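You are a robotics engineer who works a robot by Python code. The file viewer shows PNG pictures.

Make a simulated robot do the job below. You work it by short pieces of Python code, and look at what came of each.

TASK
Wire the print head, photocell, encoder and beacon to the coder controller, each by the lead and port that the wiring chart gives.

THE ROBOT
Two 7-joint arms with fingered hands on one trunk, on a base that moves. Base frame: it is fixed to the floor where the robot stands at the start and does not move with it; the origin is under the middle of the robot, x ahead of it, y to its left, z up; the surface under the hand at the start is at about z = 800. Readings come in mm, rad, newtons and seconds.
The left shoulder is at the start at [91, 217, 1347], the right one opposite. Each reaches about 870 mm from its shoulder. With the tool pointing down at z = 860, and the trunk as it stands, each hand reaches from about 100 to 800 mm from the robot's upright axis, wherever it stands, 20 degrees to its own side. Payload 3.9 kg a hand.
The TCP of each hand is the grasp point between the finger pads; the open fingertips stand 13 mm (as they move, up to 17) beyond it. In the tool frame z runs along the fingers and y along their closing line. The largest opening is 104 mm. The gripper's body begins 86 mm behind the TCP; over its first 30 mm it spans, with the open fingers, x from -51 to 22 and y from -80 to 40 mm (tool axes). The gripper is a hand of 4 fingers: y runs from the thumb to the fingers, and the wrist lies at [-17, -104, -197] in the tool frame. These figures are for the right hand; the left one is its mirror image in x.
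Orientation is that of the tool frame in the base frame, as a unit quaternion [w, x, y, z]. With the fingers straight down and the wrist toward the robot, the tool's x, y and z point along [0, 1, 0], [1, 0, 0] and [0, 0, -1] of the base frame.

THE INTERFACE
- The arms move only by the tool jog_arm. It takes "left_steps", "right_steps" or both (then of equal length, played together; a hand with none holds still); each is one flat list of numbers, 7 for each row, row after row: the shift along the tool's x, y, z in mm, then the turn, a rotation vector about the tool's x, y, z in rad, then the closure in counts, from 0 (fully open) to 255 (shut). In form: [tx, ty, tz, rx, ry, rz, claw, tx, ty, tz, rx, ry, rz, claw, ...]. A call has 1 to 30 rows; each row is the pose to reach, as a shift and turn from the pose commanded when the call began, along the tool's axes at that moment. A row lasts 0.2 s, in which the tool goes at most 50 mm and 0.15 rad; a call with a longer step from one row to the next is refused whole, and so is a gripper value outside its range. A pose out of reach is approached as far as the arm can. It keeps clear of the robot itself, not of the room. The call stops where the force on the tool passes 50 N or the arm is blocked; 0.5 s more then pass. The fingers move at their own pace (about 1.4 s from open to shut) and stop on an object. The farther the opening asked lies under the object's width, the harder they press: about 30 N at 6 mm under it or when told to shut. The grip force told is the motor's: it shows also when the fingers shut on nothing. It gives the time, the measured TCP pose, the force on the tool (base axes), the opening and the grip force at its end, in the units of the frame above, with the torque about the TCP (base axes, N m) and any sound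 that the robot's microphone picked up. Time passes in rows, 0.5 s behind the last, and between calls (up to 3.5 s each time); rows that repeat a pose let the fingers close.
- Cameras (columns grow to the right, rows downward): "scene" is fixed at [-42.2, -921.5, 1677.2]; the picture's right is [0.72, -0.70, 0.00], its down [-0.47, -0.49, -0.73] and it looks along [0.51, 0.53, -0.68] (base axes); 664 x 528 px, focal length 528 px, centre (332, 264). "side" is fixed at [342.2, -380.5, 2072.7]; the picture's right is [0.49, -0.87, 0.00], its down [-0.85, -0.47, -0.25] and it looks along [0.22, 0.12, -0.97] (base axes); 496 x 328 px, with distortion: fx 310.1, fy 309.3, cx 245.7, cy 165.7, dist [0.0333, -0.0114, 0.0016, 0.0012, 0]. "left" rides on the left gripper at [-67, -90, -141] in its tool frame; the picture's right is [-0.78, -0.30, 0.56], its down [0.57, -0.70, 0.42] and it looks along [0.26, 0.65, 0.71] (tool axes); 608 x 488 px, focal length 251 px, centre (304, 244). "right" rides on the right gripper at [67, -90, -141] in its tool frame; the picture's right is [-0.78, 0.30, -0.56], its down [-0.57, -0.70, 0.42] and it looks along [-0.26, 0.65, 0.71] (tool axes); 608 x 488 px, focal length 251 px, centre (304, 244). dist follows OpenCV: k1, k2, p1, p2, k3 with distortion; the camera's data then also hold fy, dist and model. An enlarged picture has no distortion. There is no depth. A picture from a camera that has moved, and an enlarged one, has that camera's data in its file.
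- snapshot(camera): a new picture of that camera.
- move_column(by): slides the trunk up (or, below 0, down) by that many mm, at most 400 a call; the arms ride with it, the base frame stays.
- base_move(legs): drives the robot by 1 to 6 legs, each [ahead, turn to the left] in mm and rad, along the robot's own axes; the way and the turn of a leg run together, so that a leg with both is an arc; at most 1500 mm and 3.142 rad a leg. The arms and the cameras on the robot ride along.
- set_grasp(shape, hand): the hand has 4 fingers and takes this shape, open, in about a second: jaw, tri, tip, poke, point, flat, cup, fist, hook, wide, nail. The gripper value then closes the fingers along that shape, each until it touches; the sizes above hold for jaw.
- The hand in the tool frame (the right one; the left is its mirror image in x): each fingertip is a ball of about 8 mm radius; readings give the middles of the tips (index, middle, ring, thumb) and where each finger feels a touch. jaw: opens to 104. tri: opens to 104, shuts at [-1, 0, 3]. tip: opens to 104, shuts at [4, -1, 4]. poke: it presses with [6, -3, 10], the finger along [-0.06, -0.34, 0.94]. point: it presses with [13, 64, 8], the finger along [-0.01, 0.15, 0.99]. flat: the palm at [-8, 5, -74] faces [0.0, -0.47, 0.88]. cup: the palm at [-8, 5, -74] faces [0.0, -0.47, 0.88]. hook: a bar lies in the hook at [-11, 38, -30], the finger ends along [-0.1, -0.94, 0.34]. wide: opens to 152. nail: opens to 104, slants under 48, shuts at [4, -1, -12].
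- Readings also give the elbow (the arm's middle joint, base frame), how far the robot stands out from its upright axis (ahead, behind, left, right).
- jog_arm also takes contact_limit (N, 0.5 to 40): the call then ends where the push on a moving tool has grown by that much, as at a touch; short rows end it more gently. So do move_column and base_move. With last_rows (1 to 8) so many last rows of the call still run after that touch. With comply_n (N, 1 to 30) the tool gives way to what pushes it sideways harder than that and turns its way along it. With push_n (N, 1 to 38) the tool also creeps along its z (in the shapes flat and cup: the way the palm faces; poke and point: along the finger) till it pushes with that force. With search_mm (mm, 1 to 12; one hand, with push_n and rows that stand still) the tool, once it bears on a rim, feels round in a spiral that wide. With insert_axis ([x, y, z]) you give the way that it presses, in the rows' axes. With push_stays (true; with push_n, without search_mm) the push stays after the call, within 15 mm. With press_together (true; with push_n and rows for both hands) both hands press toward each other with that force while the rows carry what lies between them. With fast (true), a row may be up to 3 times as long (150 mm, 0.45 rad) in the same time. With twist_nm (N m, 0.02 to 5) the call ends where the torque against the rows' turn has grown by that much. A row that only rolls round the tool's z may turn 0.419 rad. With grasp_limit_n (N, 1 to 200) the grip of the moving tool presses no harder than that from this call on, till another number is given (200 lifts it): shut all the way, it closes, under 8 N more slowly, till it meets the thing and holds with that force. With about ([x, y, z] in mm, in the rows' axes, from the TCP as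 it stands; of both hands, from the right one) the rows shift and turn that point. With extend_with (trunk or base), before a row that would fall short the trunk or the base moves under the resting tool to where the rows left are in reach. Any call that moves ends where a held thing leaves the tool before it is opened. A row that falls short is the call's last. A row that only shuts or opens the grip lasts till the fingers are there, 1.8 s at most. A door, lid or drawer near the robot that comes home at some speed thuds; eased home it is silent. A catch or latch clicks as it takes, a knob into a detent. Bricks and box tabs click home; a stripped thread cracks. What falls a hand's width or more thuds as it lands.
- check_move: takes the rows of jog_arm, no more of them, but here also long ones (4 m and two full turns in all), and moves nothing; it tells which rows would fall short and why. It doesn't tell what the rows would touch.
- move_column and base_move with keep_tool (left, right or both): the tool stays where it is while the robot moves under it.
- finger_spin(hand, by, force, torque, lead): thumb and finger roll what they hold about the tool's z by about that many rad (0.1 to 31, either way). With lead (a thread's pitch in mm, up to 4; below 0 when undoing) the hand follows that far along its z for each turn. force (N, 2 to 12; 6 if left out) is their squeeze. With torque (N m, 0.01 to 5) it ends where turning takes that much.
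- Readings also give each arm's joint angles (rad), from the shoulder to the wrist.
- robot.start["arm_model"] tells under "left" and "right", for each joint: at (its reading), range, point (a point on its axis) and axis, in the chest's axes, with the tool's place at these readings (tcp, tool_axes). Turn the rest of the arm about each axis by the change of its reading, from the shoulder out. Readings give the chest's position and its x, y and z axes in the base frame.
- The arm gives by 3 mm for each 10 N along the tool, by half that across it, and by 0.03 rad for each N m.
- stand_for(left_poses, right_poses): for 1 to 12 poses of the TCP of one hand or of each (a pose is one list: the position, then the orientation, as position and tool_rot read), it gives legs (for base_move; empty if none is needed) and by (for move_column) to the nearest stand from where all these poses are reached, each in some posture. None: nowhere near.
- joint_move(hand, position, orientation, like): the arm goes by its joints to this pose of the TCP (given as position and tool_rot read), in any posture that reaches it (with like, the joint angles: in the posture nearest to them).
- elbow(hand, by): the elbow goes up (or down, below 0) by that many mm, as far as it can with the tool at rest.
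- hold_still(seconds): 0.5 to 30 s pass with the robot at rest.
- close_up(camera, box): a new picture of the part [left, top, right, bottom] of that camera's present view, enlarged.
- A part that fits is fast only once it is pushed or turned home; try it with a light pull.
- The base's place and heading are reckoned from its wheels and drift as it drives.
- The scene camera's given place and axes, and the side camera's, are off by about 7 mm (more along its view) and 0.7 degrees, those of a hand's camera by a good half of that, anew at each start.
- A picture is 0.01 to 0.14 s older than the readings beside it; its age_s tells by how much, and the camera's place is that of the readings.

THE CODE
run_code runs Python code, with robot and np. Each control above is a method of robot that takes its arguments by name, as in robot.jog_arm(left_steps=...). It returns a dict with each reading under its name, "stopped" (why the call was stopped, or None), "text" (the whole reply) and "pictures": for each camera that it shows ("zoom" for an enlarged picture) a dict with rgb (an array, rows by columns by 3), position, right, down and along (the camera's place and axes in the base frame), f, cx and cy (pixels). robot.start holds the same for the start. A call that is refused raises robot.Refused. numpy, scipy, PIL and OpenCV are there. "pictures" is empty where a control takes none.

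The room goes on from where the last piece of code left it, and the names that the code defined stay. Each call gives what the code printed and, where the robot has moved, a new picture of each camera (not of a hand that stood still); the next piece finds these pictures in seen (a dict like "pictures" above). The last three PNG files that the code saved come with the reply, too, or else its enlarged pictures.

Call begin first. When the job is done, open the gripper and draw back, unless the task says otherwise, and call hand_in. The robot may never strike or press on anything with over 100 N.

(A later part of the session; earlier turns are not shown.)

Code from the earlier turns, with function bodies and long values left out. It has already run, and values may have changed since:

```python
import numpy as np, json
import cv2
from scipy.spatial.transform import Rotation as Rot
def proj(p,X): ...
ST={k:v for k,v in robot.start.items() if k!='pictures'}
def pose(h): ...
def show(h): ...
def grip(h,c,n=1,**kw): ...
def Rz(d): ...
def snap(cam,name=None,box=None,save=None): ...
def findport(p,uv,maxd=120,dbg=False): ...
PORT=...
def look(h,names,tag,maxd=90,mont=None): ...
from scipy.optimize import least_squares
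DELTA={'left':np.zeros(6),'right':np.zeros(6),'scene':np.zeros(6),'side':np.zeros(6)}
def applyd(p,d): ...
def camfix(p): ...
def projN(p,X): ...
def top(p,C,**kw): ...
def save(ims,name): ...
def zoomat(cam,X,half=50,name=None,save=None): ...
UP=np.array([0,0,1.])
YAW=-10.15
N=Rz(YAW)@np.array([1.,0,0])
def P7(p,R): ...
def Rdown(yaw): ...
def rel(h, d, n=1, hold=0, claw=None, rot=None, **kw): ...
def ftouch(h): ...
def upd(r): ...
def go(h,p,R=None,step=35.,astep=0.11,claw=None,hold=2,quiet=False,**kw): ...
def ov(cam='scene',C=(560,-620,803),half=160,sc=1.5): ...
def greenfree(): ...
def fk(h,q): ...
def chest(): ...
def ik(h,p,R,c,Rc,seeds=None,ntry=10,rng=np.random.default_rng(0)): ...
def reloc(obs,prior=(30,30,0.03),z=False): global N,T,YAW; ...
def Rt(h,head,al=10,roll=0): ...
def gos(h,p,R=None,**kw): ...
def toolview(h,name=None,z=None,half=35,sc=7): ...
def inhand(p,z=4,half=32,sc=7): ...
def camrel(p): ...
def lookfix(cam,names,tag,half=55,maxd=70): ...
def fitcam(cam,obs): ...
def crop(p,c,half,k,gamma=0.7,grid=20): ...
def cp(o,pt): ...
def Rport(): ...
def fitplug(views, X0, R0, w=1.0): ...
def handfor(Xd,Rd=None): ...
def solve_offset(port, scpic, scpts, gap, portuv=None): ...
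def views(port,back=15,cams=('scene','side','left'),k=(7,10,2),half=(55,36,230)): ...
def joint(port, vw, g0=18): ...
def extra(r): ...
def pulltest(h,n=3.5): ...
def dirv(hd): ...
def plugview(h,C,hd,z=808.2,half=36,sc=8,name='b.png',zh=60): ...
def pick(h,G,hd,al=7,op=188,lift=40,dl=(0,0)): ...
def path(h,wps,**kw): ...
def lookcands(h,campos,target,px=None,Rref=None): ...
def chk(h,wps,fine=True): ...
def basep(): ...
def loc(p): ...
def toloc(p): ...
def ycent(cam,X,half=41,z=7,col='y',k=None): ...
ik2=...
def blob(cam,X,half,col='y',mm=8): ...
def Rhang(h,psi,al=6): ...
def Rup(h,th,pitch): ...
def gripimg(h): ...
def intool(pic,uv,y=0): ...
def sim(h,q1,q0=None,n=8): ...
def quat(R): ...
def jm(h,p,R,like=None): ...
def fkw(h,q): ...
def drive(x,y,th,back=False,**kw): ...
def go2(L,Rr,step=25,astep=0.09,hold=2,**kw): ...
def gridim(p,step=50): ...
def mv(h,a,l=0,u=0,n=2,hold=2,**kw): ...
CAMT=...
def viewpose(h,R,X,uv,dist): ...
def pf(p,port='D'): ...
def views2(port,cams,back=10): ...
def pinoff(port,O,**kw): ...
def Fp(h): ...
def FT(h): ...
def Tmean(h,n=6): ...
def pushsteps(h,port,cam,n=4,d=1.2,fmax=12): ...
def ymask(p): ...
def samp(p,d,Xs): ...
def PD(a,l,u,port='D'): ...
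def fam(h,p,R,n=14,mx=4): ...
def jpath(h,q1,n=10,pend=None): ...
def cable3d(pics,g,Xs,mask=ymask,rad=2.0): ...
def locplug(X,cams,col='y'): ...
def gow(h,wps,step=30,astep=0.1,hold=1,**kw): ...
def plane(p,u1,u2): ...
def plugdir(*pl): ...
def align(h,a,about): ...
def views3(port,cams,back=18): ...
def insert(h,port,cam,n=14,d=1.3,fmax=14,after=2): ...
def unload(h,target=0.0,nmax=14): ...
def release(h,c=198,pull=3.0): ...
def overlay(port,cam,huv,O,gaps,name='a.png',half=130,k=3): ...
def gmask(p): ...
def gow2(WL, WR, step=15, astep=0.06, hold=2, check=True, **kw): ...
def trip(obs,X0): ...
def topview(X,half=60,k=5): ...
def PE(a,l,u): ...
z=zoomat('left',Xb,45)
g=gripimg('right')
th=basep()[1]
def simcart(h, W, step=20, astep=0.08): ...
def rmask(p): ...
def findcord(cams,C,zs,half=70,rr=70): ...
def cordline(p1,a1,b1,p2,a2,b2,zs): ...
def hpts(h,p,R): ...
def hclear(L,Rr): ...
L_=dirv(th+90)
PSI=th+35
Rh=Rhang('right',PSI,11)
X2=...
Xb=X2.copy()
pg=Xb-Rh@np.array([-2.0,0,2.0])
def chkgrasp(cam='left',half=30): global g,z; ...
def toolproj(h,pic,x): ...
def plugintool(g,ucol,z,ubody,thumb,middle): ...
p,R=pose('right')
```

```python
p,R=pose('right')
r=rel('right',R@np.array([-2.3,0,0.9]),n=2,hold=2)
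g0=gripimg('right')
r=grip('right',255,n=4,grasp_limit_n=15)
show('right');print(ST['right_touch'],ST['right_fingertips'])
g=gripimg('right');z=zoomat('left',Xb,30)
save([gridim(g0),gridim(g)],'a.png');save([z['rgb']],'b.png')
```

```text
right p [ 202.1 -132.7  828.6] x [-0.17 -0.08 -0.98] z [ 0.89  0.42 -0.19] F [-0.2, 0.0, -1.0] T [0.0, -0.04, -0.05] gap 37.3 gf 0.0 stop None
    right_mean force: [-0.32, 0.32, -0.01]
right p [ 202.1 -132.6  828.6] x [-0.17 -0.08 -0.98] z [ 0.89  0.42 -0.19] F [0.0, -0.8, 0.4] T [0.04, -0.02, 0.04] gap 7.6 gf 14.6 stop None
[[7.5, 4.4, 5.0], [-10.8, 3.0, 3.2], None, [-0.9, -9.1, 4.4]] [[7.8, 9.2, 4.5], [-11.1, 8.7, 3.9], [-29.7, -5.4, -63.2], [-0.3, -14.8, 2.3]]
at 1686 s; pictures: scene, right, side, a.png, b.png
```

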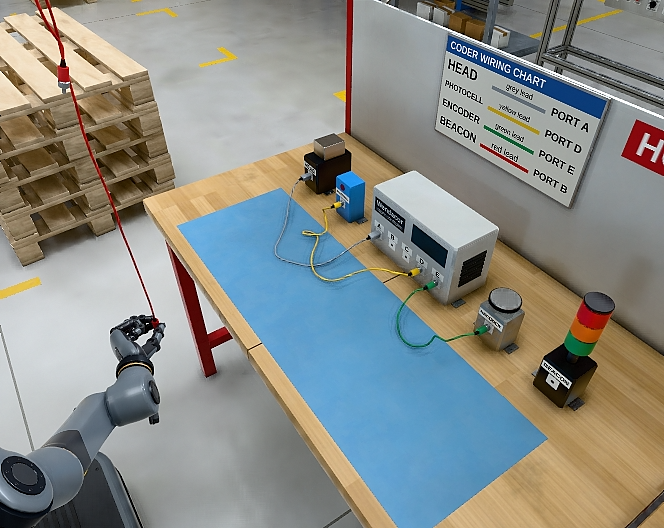

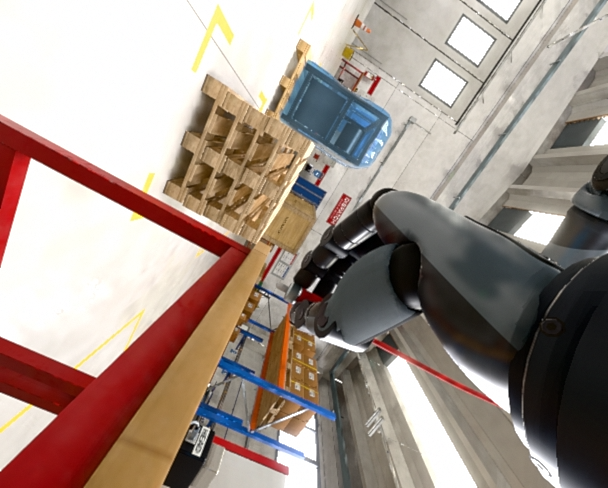

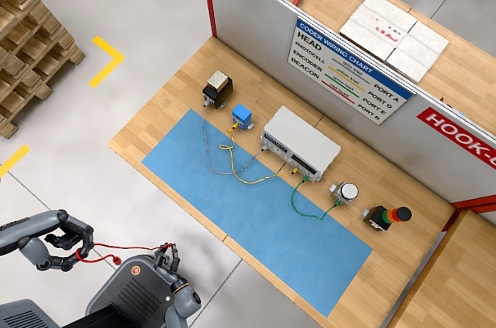

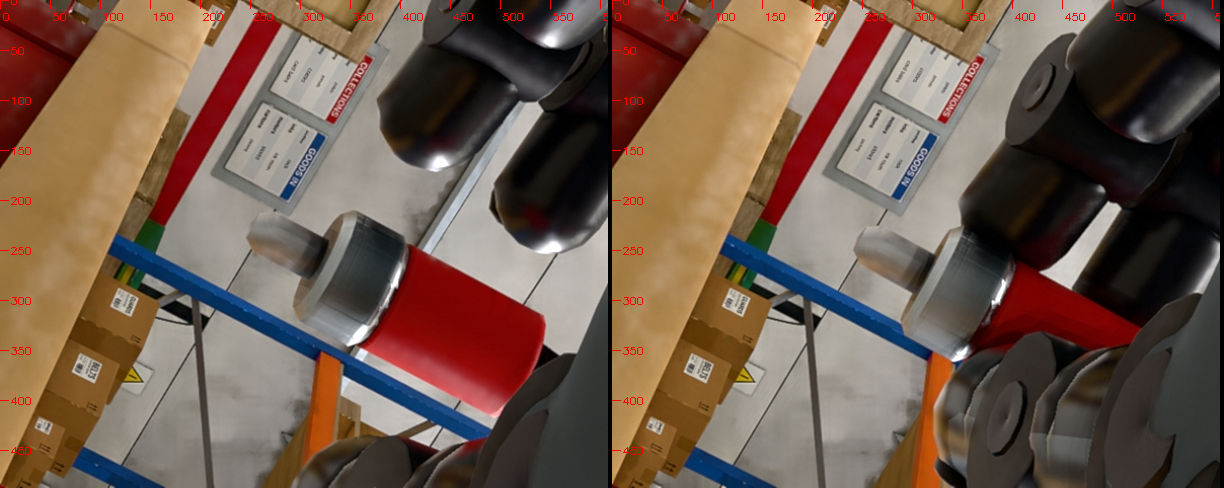

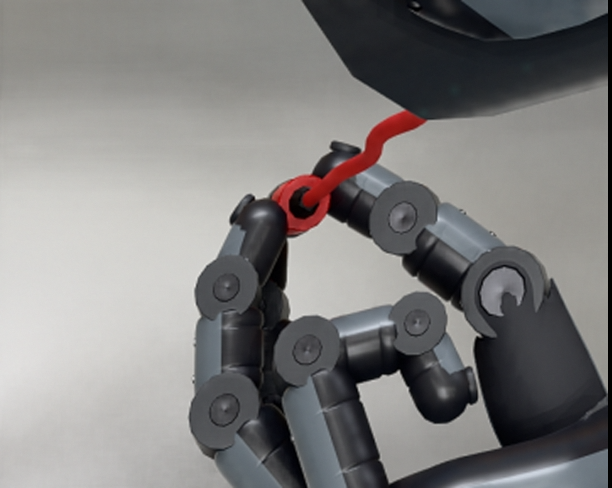

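```python
r=rel('right',[0,0,25],n=3,hold=1)
for i in range(3):
    r=upd(robot.hold_still(seconds=4));print(ST['right_touch'],ST['right_fingertips'][0],ST['right_fingertips'][1],ST['right_fingertips'][3],ST['right_finger_gap'])
g2=gripimg('right');save([gridim(g),gridim(g2)],'a.png')
```

```text
right p [ 204.1 -130.6  852.8] x [-0.17 -0.08 -0.98] z [ 0.89  0.42 -0.18] F [0.7, 0.9, 0.0] T [0.02, 0.03, -0.03] gap 7.6 gf 15.5 stop None
    right_touch: [[8.2, 4.7, 4.8], [-11.0, 4.1, 2.8], -, [-1.7, -9.0, 4.1]]
[[8.0, 5.3, 5.1], [-11.7, 3.6, 3.3], None, [0.8, -9.0, 4.1]] [7.8, 9.2, 4.5] [-11.1, 8.7, 3.9] [-0.3, -14.8, 2.3] 7.2
[[8.1, 5.3, 5.5], [-10.5, 3.3, 2.4], None, [-0.2, -9.6, 3.8]] [7.8, 9.2, 4.5] [-11.1, 8.7, 3.9] [-0.3, -14.8, 2.3] 7.2
[[8.7, 5.0, 4.8], [-10.7, 3.8, 2.6], None, [-0.8, -8.5, 4.4]] [7.8, 9.2, 4.5] [-11.1, 8.7, 3.9] [-0.3, -14.8, 2.3] 6.4
at 1702 s; pictures: scene, right, side, a.png
```

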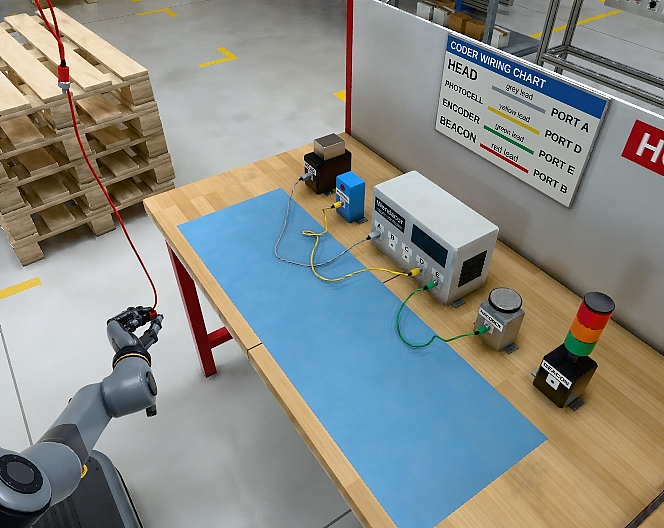

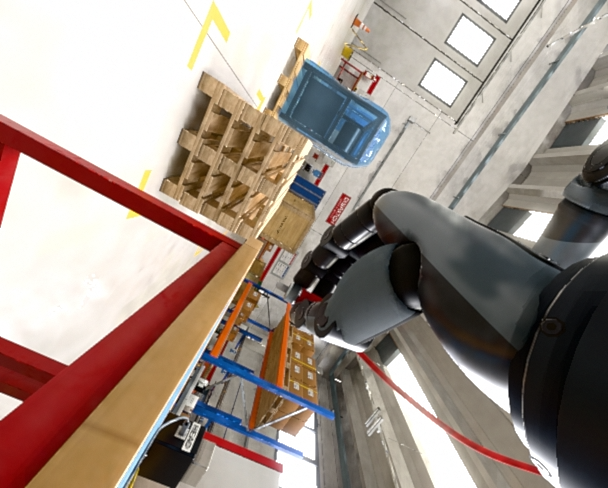

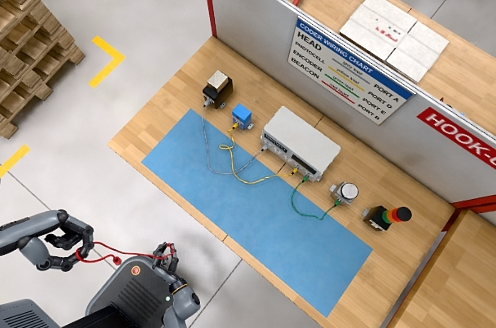

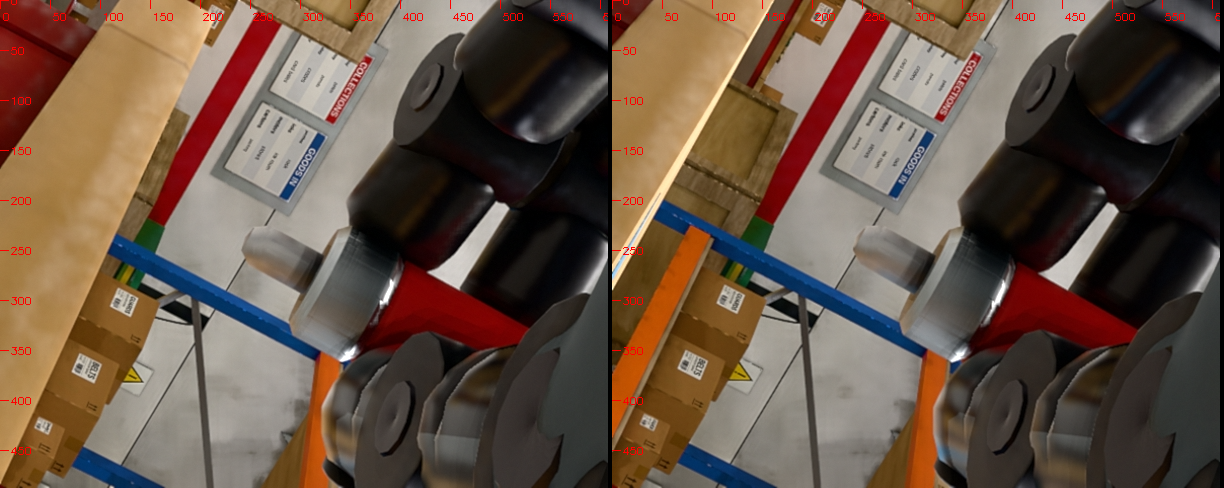

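```python
pR1=loc([450,-200,1120]);RR1=Rt('right',th,12,45)
q1=min([o[1] for o in ik2('right',pR1,RR1,ntry=24)],key=lambda q:np.abs(q-[0.7,1.7,-1.0,2.0,-0.8,1.2,-1.4]).sum());print(q1,ST['right_joint angles'])
WR=jpath('right',q1,n=12,pend=(pR1,RR1))
pL,RL=pose('left');pL1=loc([450,70,1230]);RL1=Rt('left',th-60,35,20)
rv=Rot.from_matrix(RL.T@RL1).as_rotvec()
WL=[(pL+(pL1-pL)*s+L_*40*np.sin(np.pi*s),RL@Rot.from_rotvec(rv*s).as_matrix()) for s in np.linspace(0,1,13)[1:]]
for w,v in zip(WR,WL): print(toloc(w[0]).round(),round((w[0]-PORT['D'])@N),(Rz(-th)@w[1][:,0]).round(2),toloc(v[0]).round(),round(hclear(v,w)[0]),round(np.linalg.norm(w[0]-v[0])))
print(chk('right',WR),chk('left',WL));simcart('left',WL[3::4])
```

```text
[ 0.97  1.76 -0.81  2.12 -1.3   1.35 -0.78] [0.419, 1.126, -1.412, 1.955, 0.515, 0.469, -1.319]
[464. -45. 910.] -530 [ 0.04 -0.1  -0.99] [ 441.  -43. 1478.] 510 568
[472. -45. 962.] -522 [ 0.22 -0.1  -0.97] [ 442.  -22. 1456.] 449 495
[ 469.  -43. 1007.] -524 [ 0.39 -0.09 -0.92] [ 442.   -3. 1433.] 395 428
[ 460.  -43. 1043.] -534 [ 0.53 -0.09 -0.84] [ 443.   15. 1410.] 352 372
[ 446.  -45. 1069.] -548 [ 0.66 -0.09 -0.75] [ 444.   30. 1388.] 308 327
[ 432.  -50. 1086.] -562 [ 0.76 -0.08 -0.64] [ 445.   43. 1365.] 273 295
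[ 420.  -61. 1094.] -574 [ 0.84 -0.08 -0.53] [ 446.   53. 1343.] 249 275
[ 413.  -77. 1096.] -580 [ 0.91 -0.09 -0.41] [ 447.   60. 1320.] 235 264
[ 413.  -99. 1097.] -580 [ 0.95 -0.1  -0.28] [ 447.   65. 1298.] 229 261
[ 420. -127. 1098.] -573 [ 0.98 -0.11 -0.15] [ 448.   68. 1275.] 229 265
[ 433. -161. 1105.] -559 [ 0.99 -0.13 -0.  ] [ 449.   69. 1253.] 237 274
[ 450. -200. 1120.] -542 [ 0.98 -0.15  0.15] [ 450.   70. 1230.] 253 292
every row is in reach every row is in reach
[ 443.   15. 1410.] [ 1.45  0.92 -0.3   1.79 -1.65  1.8  -1.37] 0.2
[ 447.   60. 1320.] [ 1.18  1.05 -0.25  2.01 -1.67  1.79 -1.33] 0.22
[ 450.   70. 1230.] [ 1.01  1.09 -0.31  2.15 -1.77  1.74 -1.24] 0.27
at 1704 s; pictures: scene, side
```

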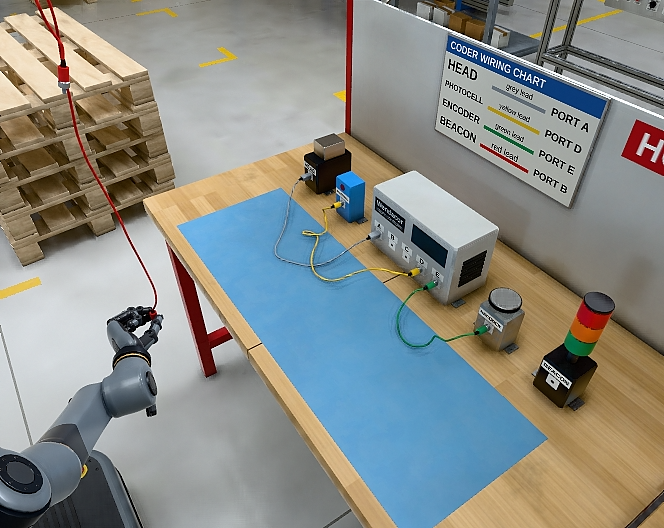

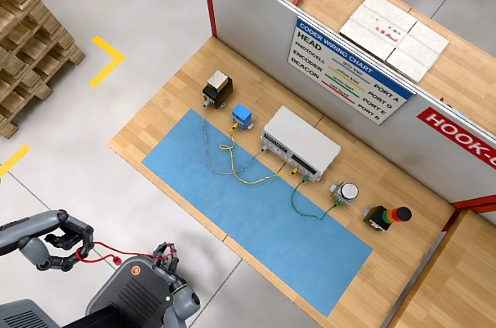

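```python
ss=np.linspace(0,1,13)[1:]
pR0=toloc(pose('right')[0]);pL0=toloc(pose('left')[0])
WR2=[];WL2=[]
for s,w,v in zip(ss,WR,WL):
    a=toloc(w[0]);k=min(1,s*2.2);k=k*k*(3-2*k)
    a[1]=pR0[1]+(-200-pR0[1])*k;a[0]=pR0[0]+(450-pR0[0])*s;a[2]=pR0[2]+(1120-pR0[2])*s
    b=toloc(v[0]);b[1]=pL0[1]+(70-pL0[1])*k
    WR2.append((loc(a),w[1]));WL2.append((loc(b),v[1]))
print([round(np.linalg.norm(w[0]-v[0])) for w,v in zip(WR2,WL2)])
r=gow2(WL2,WR2,step=14,astep=0.05)
print(ST['right_touch'],ST['right_joint angles'],ST['left_joint angles'])
r=upd(robot.hold_still(seconds=2))
a=zoomat('scene',loc([450,-50,1080]),130);save([a['rgb']],'a.png')
```

```text
[603, 562, 534, 517, 499, 465, 430, 396, 364, 336, 311, 292]
left p [ 230.9  -17.6 1231.4] x [-0.47  0.7  -0.54] z [-0.06 -0.63 -0.77] F [0.6, -0.4, 0.3] T [-0.01, 0.03, -0.03] gap 0.0 gf 4.2 stop None
right p [ 184.9 -284.5 1120.8] x [ 0.94 -0.31  0.15] z [ 0.32  0.65 -0.69] F [0.4, 0.8, 0.1] T [-0.02, 0.01, 0.0] gap 6.7 gf 15.1 stop None
['time_s: 1719.3', 'stops so far: 1']
[[7.8, 5.2, 4.4], [-11.4, 2.5, 2.9], None, [-0.5, -10.3, 4.4]] [1.285, 1.799, -1.159, 2.138, -1.279, 1.295, -0.794] [1.045, 1.168, -0.37, 2.149, -1.721, 1.674, -1.234]
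at 1722 s; pictures: scene, right, left, side, a.png
```

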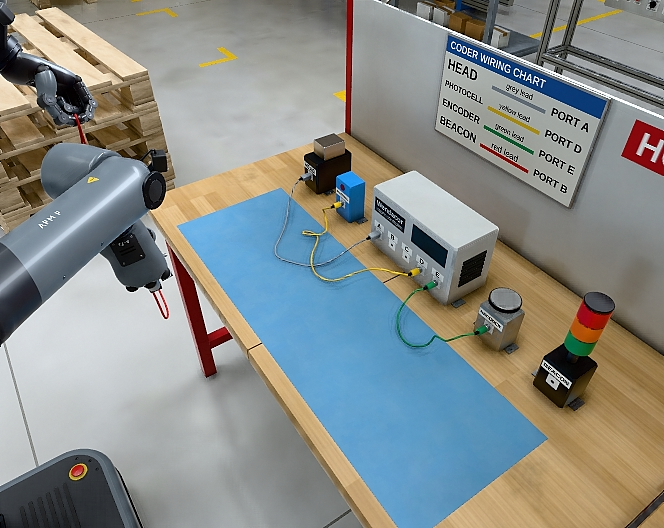

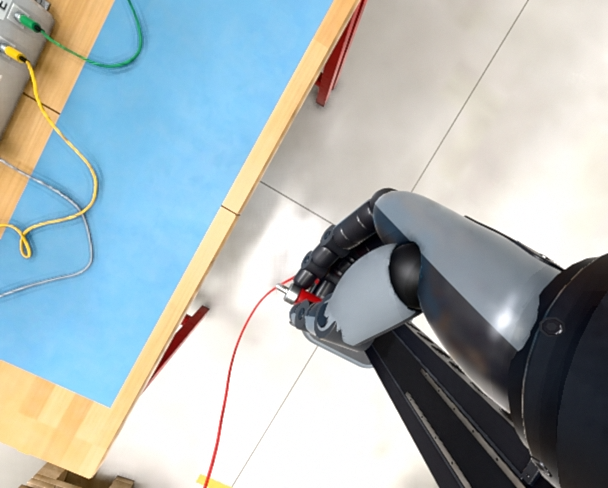

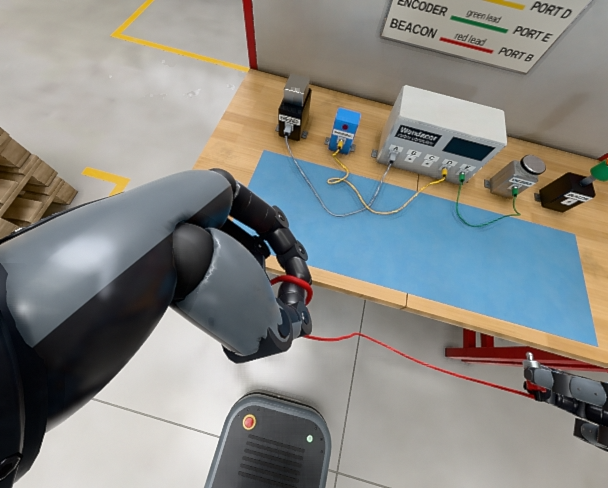

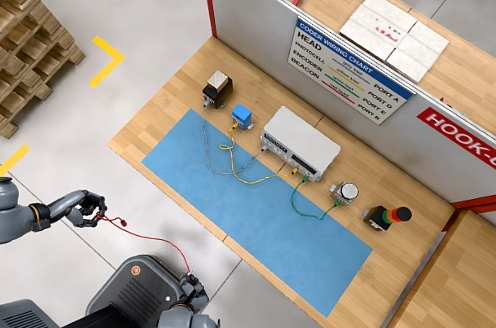

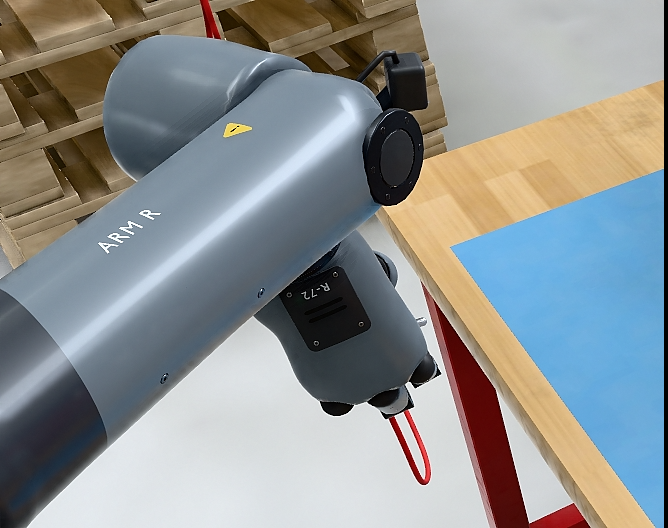

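```python
lp=snap('left');sp=snap('side')
Xk=trip([(lp,np.array([358,334.]),(0,0,0)),(sp,np.array([168,240.]),(0,0,0))],loc([450,-50,920]))
r=drive(100,-213,-0.179)
print(ST['right_touch'],ST['chest position'])
```

```text
X [ 229.04 -136.91  950.82] [-525.  195.  100.] res [ 0.8  2.5  0.4 -2.8]
[[0, -0.38326409119386806], [381.5170900497119, 0], [0, 0.37126409119386805]]
[95.0, -206.0, -0.187] None ['time_s: 1734.2', 'stops so far: 1']
left p [ 550.2 -218.7 1231. ] x [-0.46  0.71 -0.54] z [-0.08 -0.63 -0.77] F [0.0, -1.0, 0.6] T [0.0, -0.04, 0.03] gap 0.0 gf 4.2 stop None
right p [ 499.3 -484.3 1120.2] x [ 0.94 -0.32  0.14] z [ 0.33  0.64 -0.69] F [-0.4, 0.7, -0.2] T [0.02, 0.03, 0.02] gap 6.7 gf 14.8 stop None
[[8.7, 5.4, 5.4], [-10.5, 3.1, 3.7], None, [-1.1, -9.9, 4.0]] [94.3, -202.6, 1243.8]
at 1734 s; pictures: scene, right, left, side
```

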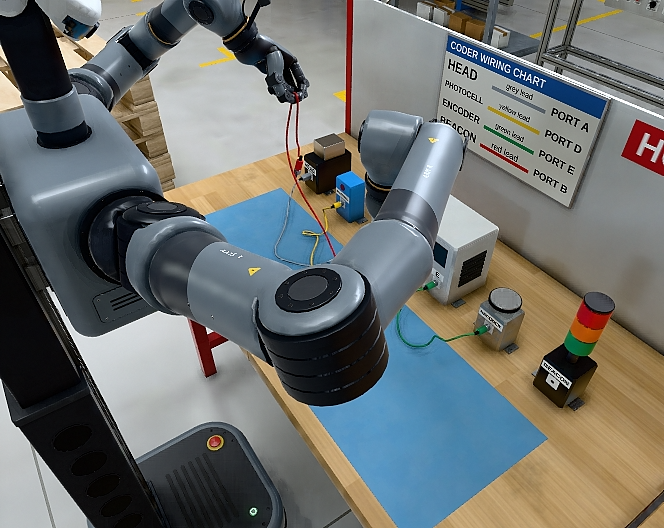

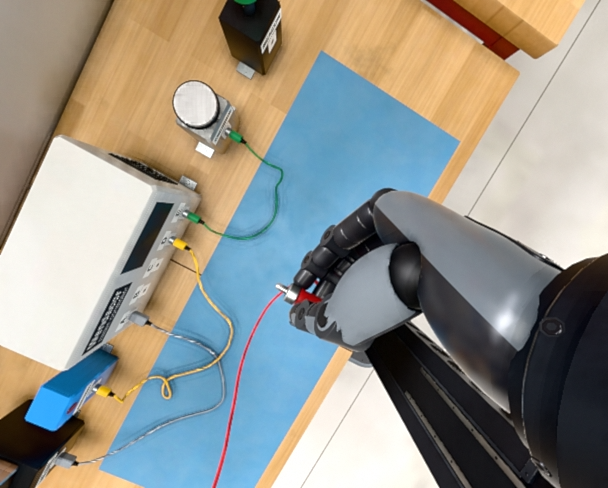

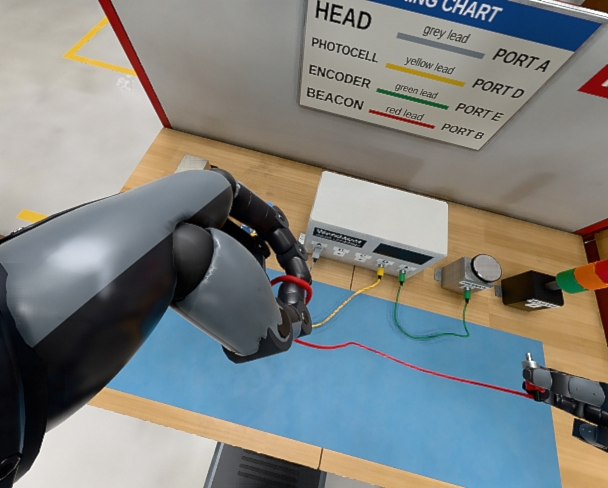

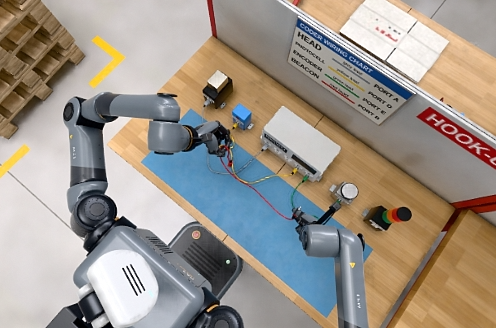

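```python
PORTprev=dict(PORT);YAWprev=YAW
OBS=[]
look('left',['B','C','bea'],'l',maxd=70);look('right',['B','C','bea'],'r',maxd=70)
ims=[]
for o in OBS:
    im=o['p']['rgb'].copy();cv2.circle(im,tuple(int(v) for v in o['uv']),4,(255,0,0),1);pr=proj(camfix(o['p']),PORT[o['n']]);cv2.drawMarker(im,tuple(int(v) for v in pr),(0,255,0),0,10)
    ims.append(im[124:364,154:454])
while len(ims)%3: ims.append(ims[0]*0)
save([np.vstack([np.hstack(ims[i:i+3]) for i in range(0,len(ims),3)])],'a.png')
```

```text
l {'B': array([16.6, -7.6]), 'C': array([15.9, -6.1]), 'bea': array([18.2,  8.5])}
r {'B': array([ -4.1, -26.5]), 'C': array([ -1.4, -26.3]), 'bea': array([ 18.7, -22.9])}
at 1739 s; pictures: a.png
```

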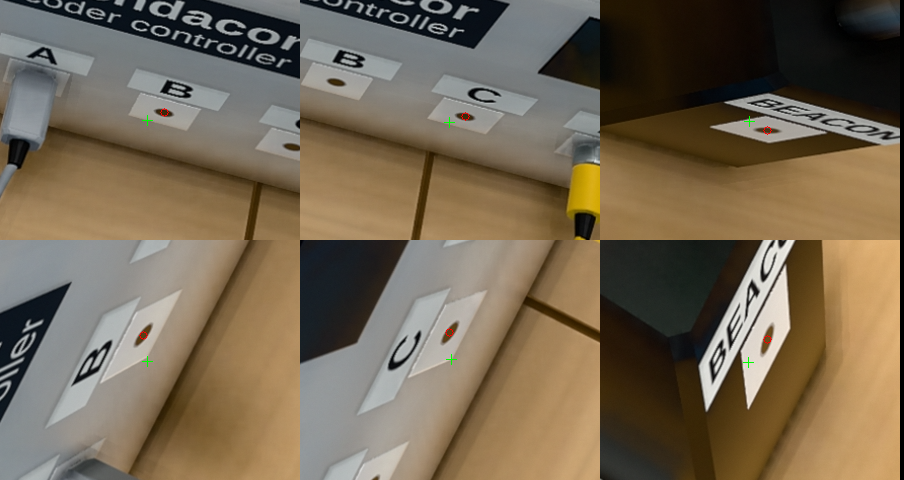

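```python
reloc(OBS)
print({k:(PORT[k]-PORTprev[k]).round(1) for k in('A','B','bea')},YAW-YAWprev)
# carry the fixed cameras' corrections along with the frame change
dR=Rz(YAW-YAWprev);mp=lambda X:dR@(np.array(X)-PORTprev['D'])+PORT['D']
for cam in('scene','side'):
    p_=snap(cam);q_=camfix(p_)
    Xs=[PORTprev['D']+np.array([a_,b_,c_]) for a_ in(-300,0) for b_ in(-350,0,300) for c_ in(-50,150)]
    us=[proj(q_,X_) for X_ in Xs]
    s_=least_squares(lambda d:np.concatenate([proj(applyd(p_,d),mp(X_))-u_ for X_,u_ in zip(Xs,us)]),DELTA[cam],x_scale=[1,1,1,.001,.001,.001]);DELTA[cam]=s_.x;print(cam,np.abs(s_.fun).max())
th=basep()[1]
def PB(a,l,u): return PD(a,l,u,'B')
print(pf(pose('left')[0],'B'),pf(pose('right')[0],'B'))
l=zoomat('scene',PORT['bea'],40);print(proj(camfix(l),PORT['bea']),findport(l,proj(camfix(l),PORT['bea']),70))
s=zoomat('side',PORT['B'],41);save([gridim(s)],'a.png');print(proj(camfix(s),PORT['B']))
```

```text
shift [ 0.64 -7.04] yaw -10.99 [('l', 'B', [0.9, 0.6]), ('l', 'C', [0.9, 0.6]), ('l', 'bea', [-0.3, -0.0]), ('r', 'B', [-0.2, -0.1]), ('r', 'C', [-0.3, -0.0]), ('r', 'bea', [-0.5, 0.9])]
{'A': array([ 3.9, -7.6,  0. ]), 'B': array([ 3.2, -7.5,  0. ]), 'bea': array([-2.8, -6.3,  0. ])} -0.7500827803907839
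scene 3.808509063674137e-12
side 1.4210854715202004e-13
[-200.   72.  380.] [-199. -199.  270.]
[335.51 262.4 ] [335.66 262.66]
[249.01 162.55]
at 1743 s; pictures: a.png
```

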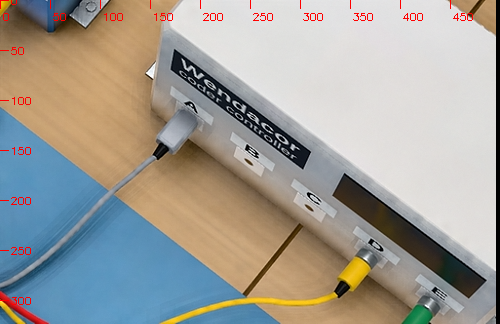

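```python
c0,Rc0=CAMT['left'];X=PB(-20,0,0)
print(pf(PORT['photo'],'B'),pf(PORT['A'],'B'))
for hd_,al_,ro_ in((-60,35,20),(-70,45,10),(-70,45,25),(-80,50,10),(-60,50,20),(-70,60,15),(-55,35,35),(-70,30,30)):
    R_=Rt('left',YAW+hd_,al_,ro_);p_=PB(-95,160,165)-R_@np.array([-4,0,-24.]);cam=p_+R_@c0
    d=(R_@Rc0).T@(X-cam);uv=(304+251*d[0]/d[2],244+251*d[1]/d[2])
    Rg=Rt('right',YAW,13,42)
    print(hd_,al_,ro_,pf(cam,'B'),np.round(uv),round(hclear((p_,R_),(PB(-14,0,0),Rg))[0]),chk('left',[(p_,R_)])[:50])
print(chk('right',[(PB(-120,-20,100),Rg),(PB(-72,0,0),Rg),(PB(-10,0,0),Rg)]))
```

```text
[ -0. 208.   0.] [-0. 52.  0.]
-60 35 20 [-137.  154.  320.] [414. 289.] 137 every row is in reach
-70 45 10 [-171.  173.  306.] [388. 304.] 136 every row is in reach
-70 45 25 [-134.  186.  318.] [378. 275.] 135 every row is in reach
-80 50 10 [-170.  197.  302.] [364. 292.] 135 every row is in reach
-60 50 20 [-156.  181.  312.] [376. 313.] 134 every row is in reach
-70 60 15 [-173.  206.  298.] [348. 315.] 133 every row is in reach
-55 35 35 [-102.  174.  325.] [403. 270.] 135 every row is in reach
-70 30 30 [-107.  160.  325.] [407. 238.] 138 every row is in reach
every row is in reach
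at 1743 s; pictures: scene, side
```

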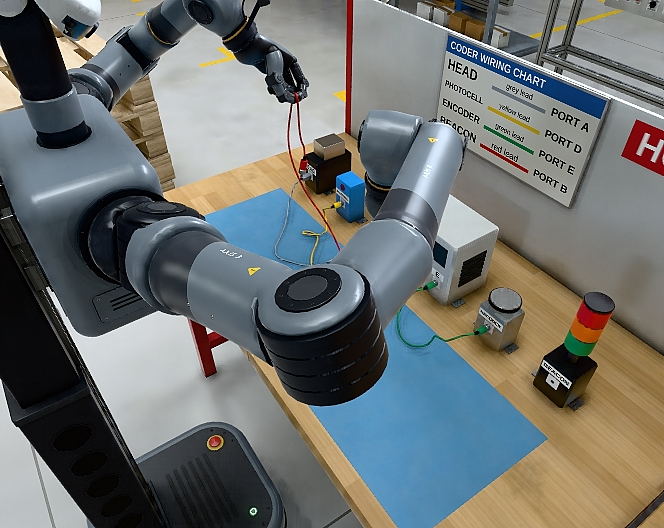

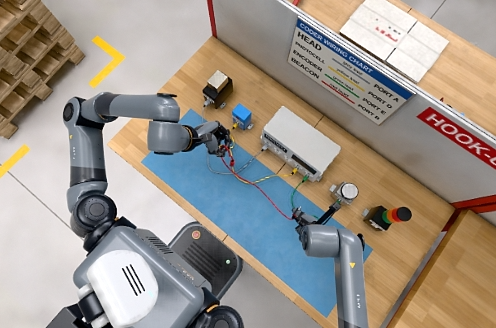

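```python
RL=Rt('left',YAW-72,48,12);pL1=PB(-115,240,170)-RL@np.array([-4,0,-24.]);cam=pL1+RL@c0
d=(RL@Rc0).T@(X-cam);print(pf(cam,'B'),(304+251*d[0]/d[2],244+251*d[1]/d[2]))
Rg=Rt('right',YAW,13,42);TIP=np.array([25,-2.5,9.])
pR1=PB(-95,-15,50)-Rg@TIP
r=gow2([(pL1,RL)],[(pR1,Rg)],step=14,astep=0.05,hold=1)
r=gos('right',PB(-48,0,0)-Rg@TIP,Rg,step=10,hold=3,contact_limit=4)
print(ST['right_touch'])
zl=zoomat('left',PB(-50,0,0),30);g=gripimg('right')
save([gridim(zl),gridim(g)],'a.png')
```

```text
[-188.  263.  311.] (np.float64(420.96477271366444), np.float64(297.3664266958604))
left p [ 663.8  -84.8 1000.5] x [-0.23  0.65 -0.73] z [-0.04 -0.75 -0.66] F [0.0, -0.4, 0.7] T [-0.01, 0.01, 0.02] gap 0.0 gf 4.2 stop None
right p [ 610.3 -322.9  901.8] x [ 0.93 -0.33  0.17] z [ 0.34  0.59 -0.73] F [0.0, -0.5, 0.2] T [-0.01, 0.02, -0.03] gap 6.7 gf 14.6 stop None
['time_s: 1747.4', 'stops so far: 1']
right p [ 657.2 -318.1  851.2] x [ 0.93 -0.33  0.17] z [ 0.34  0.6  -0.73] F [0.2, 0.0, 0.8] T [-0.01, -0.02, 0.0] gap 6.7 gf 14.3 stop None
[[7.9, 5.1, 4.5], [-10.5, 2.7, 3.0], None, [-1.4, -10.1, 4.0]]
at 1752 s; pictures: scene, right, left, side, a.png
```

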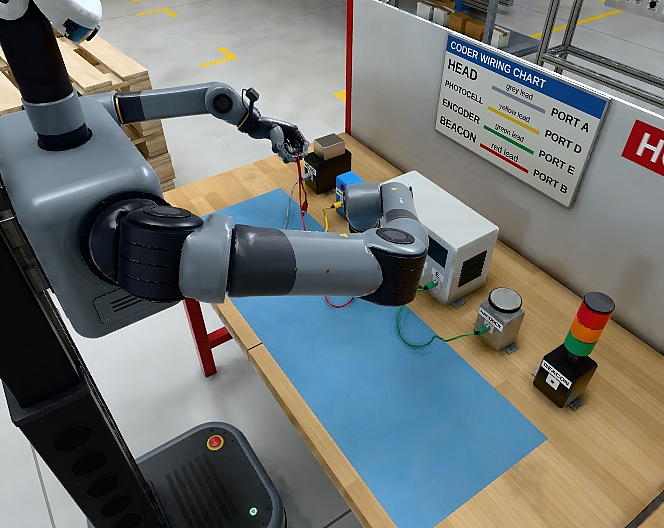

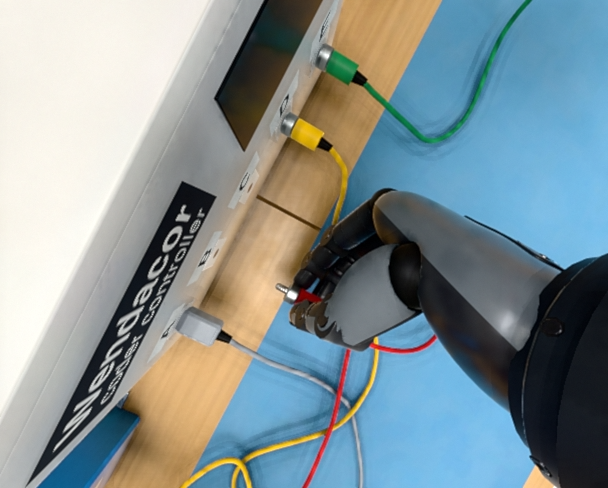

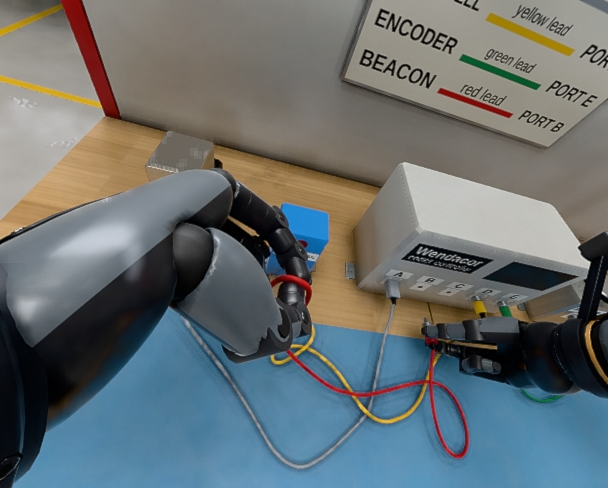

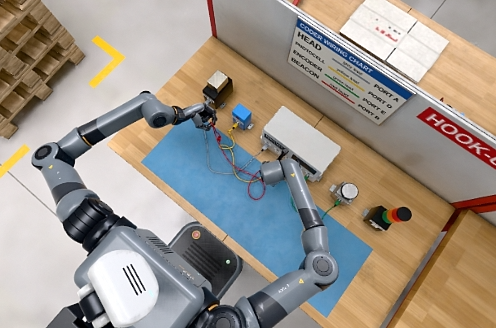

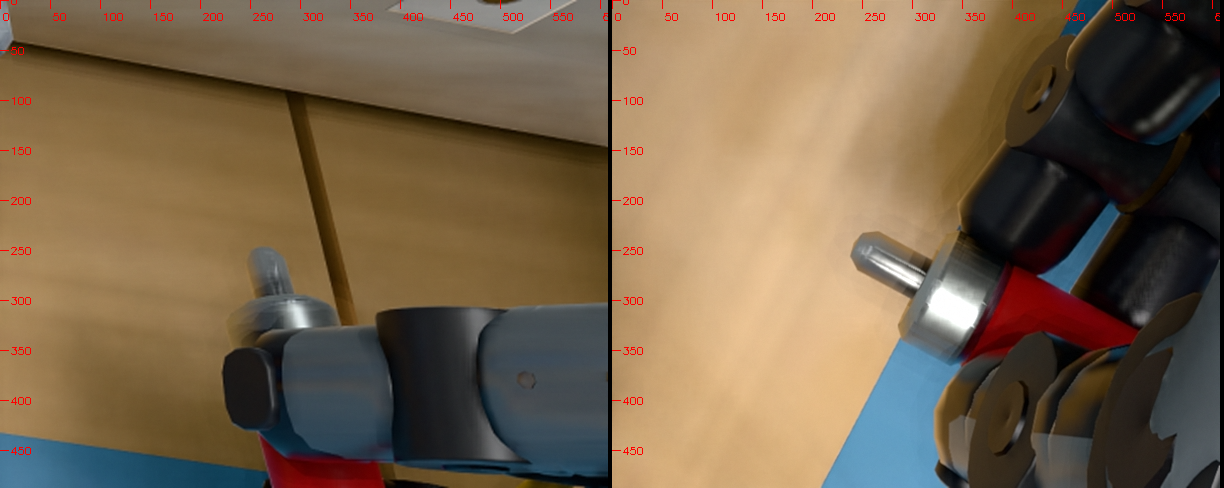

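```python
zl=zoomat('left',PB(-72,0,0),30)
save([gridim(zl)],'a.png')
```

```text
at 1755 s; pictures: a.png
```

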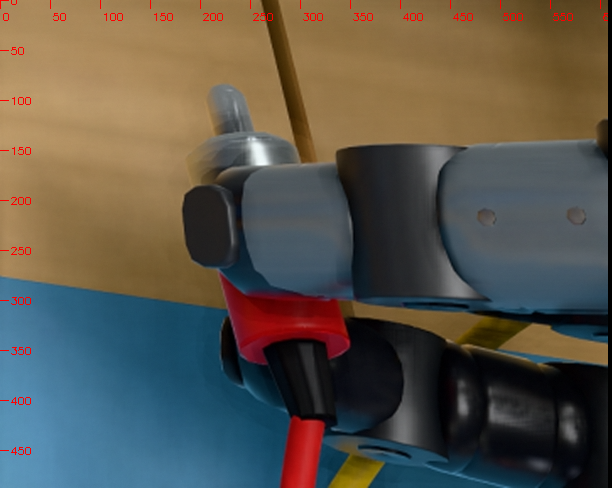

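```python
a=plugdir(plane(zl,(223,88),(311,412)),plane(g,(243,247),(373,312)))
print('in tool',pose('right')[1].T@Rport()@a)
r=align('right',a,[24,-2,9])
r=mv('right',14,n=3,hold=3)
O=views3('B',('left','right'))
```

```text
dir (ahead,left,up) [ 1.    0.01 -0.04] deg left,up [ 0.8 -2.4]
in tool [0.96 0.02 0.26]
right p [ 658.7 -316.4  850.3] x [ 0.92 -0.34  0.21] z [ 0.38  0.59 -0.71] F [0.0, 0.2, -0.6] T [0.02, 0.01, 0.0] gap 6.7 gf 15.4 stop None
    right_mean force: [-0.07, -0.14, -0.24]
    right_touch: [[8.2, 4.7, 4.7], [-10.6, 3.5, 3.6], -, [-1.2, -10.0, 3.5]]
right p [ 673.  -319.1  849.4] x [ 0.92 -0.34  0.21] z [ 0.38  0.59 -0.71] F [-0.3, 0.0, -0.2] T [-0.03, 0.02, -0.02] gap 6.7 gf 14.7 stop None
    right_mean force: [0.03, -0.03, -0.24]
    right_touch: [[7.8, 4.6, 4.7], [-11.0, 3.2, 3.6], -, [-0.9, -9.7, 3.6]]
{'left': (175, 138, 3), 'right': (0, 0, 1.5)}
at 1757 s; pictures: scene, right, side, a.png, b.png
```

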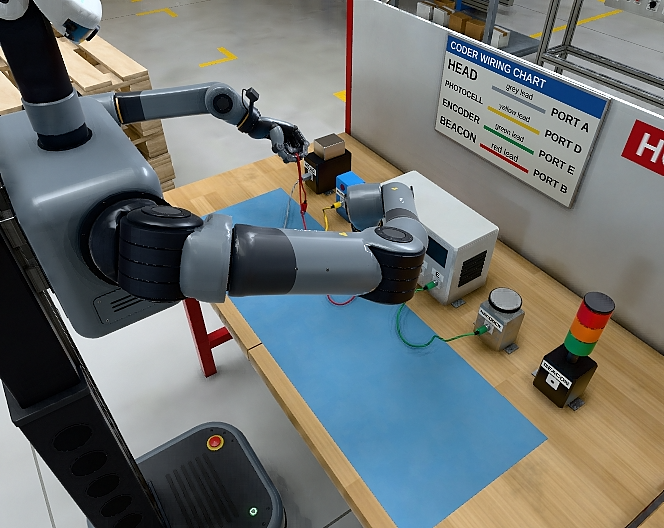

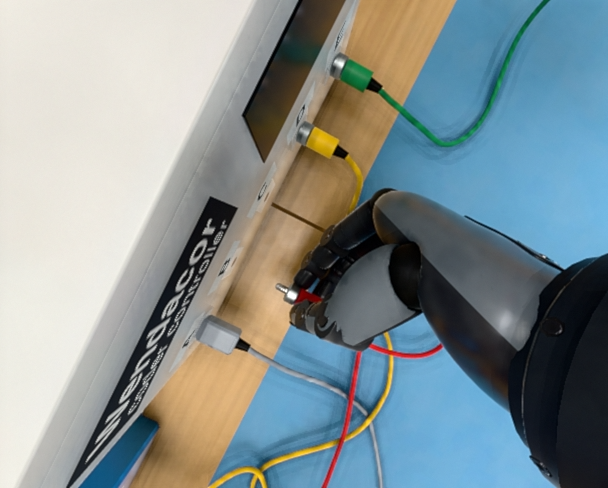

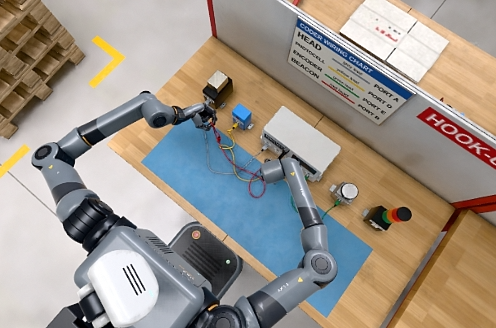

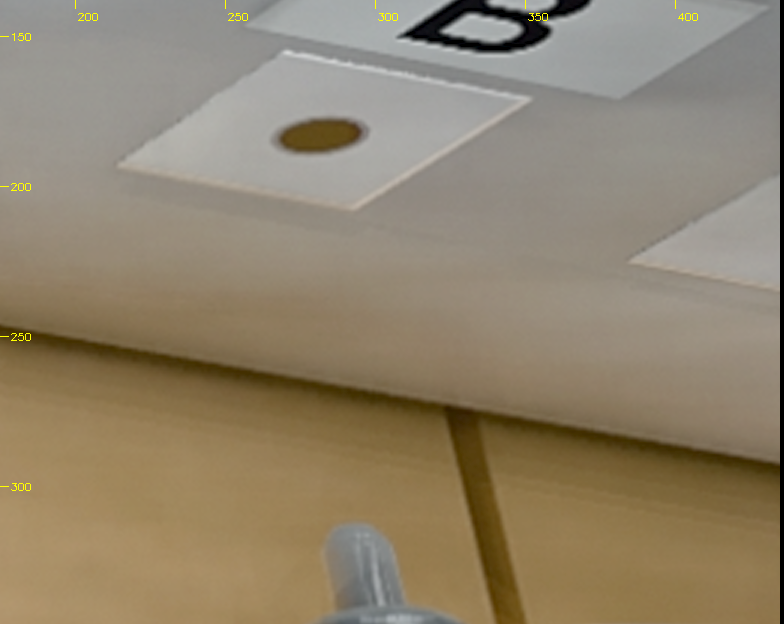

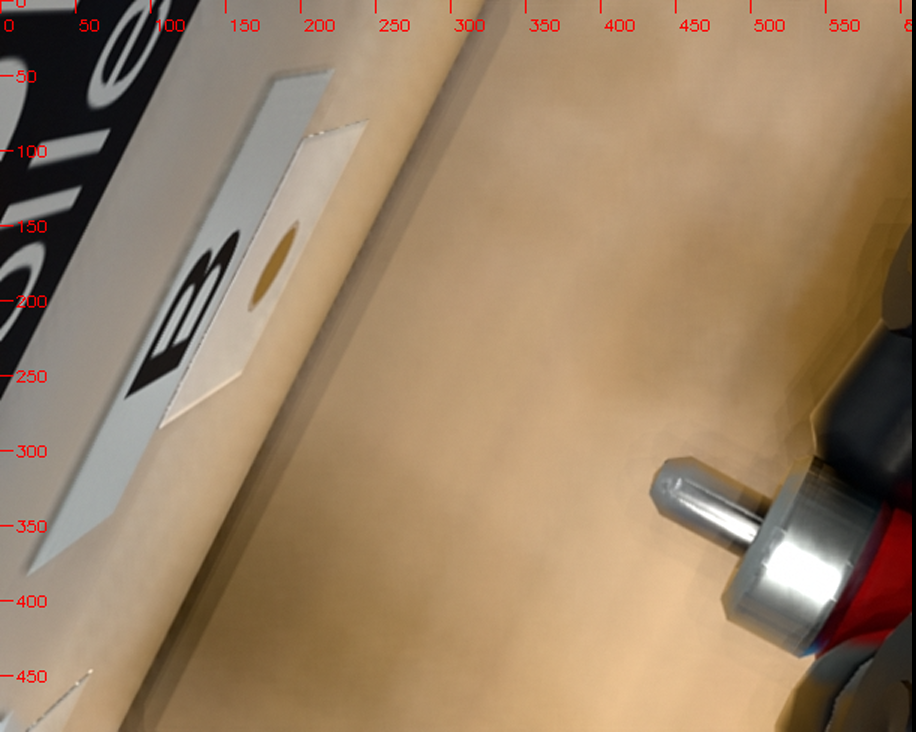

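```python
x=pinoff('B',O,left=((320,136),(354,532)),right=((274,266),(660,482)))
r=mv('right',-x[0]-19,-x[1],-x[2],n=4,hold=3)
O=views3('B',('left','right','side'),back=10)
```

```text
ahead,left,up [-34.6    2.6   -3.86] res [-0.1 -0.2  0.2  0. ]
right p [ 687.7 -325.4  852.7] x [ 0.92 -0.34  0.21] z [ 0.38  0.59 -0.71] F [-0.9, 0.0, -0.6] T [0.01, -0.01, -0.04] gap 6.7 gf 15.1 stop None
    right_mean force: [-0.1, -0.04, -0.05]
    right_touch: [[8.2, 4.8, 5.2], [-11.3, 3.3, 2.3], -, [-1.1, -10.2, 3.9]]
{'left': (175, 139, 3), 'right': (0, 0, 1.5), 'side': (210, 132, 10)}
at 1759 s; pictures: scene, right, side, a.png, b.png, c.png
```

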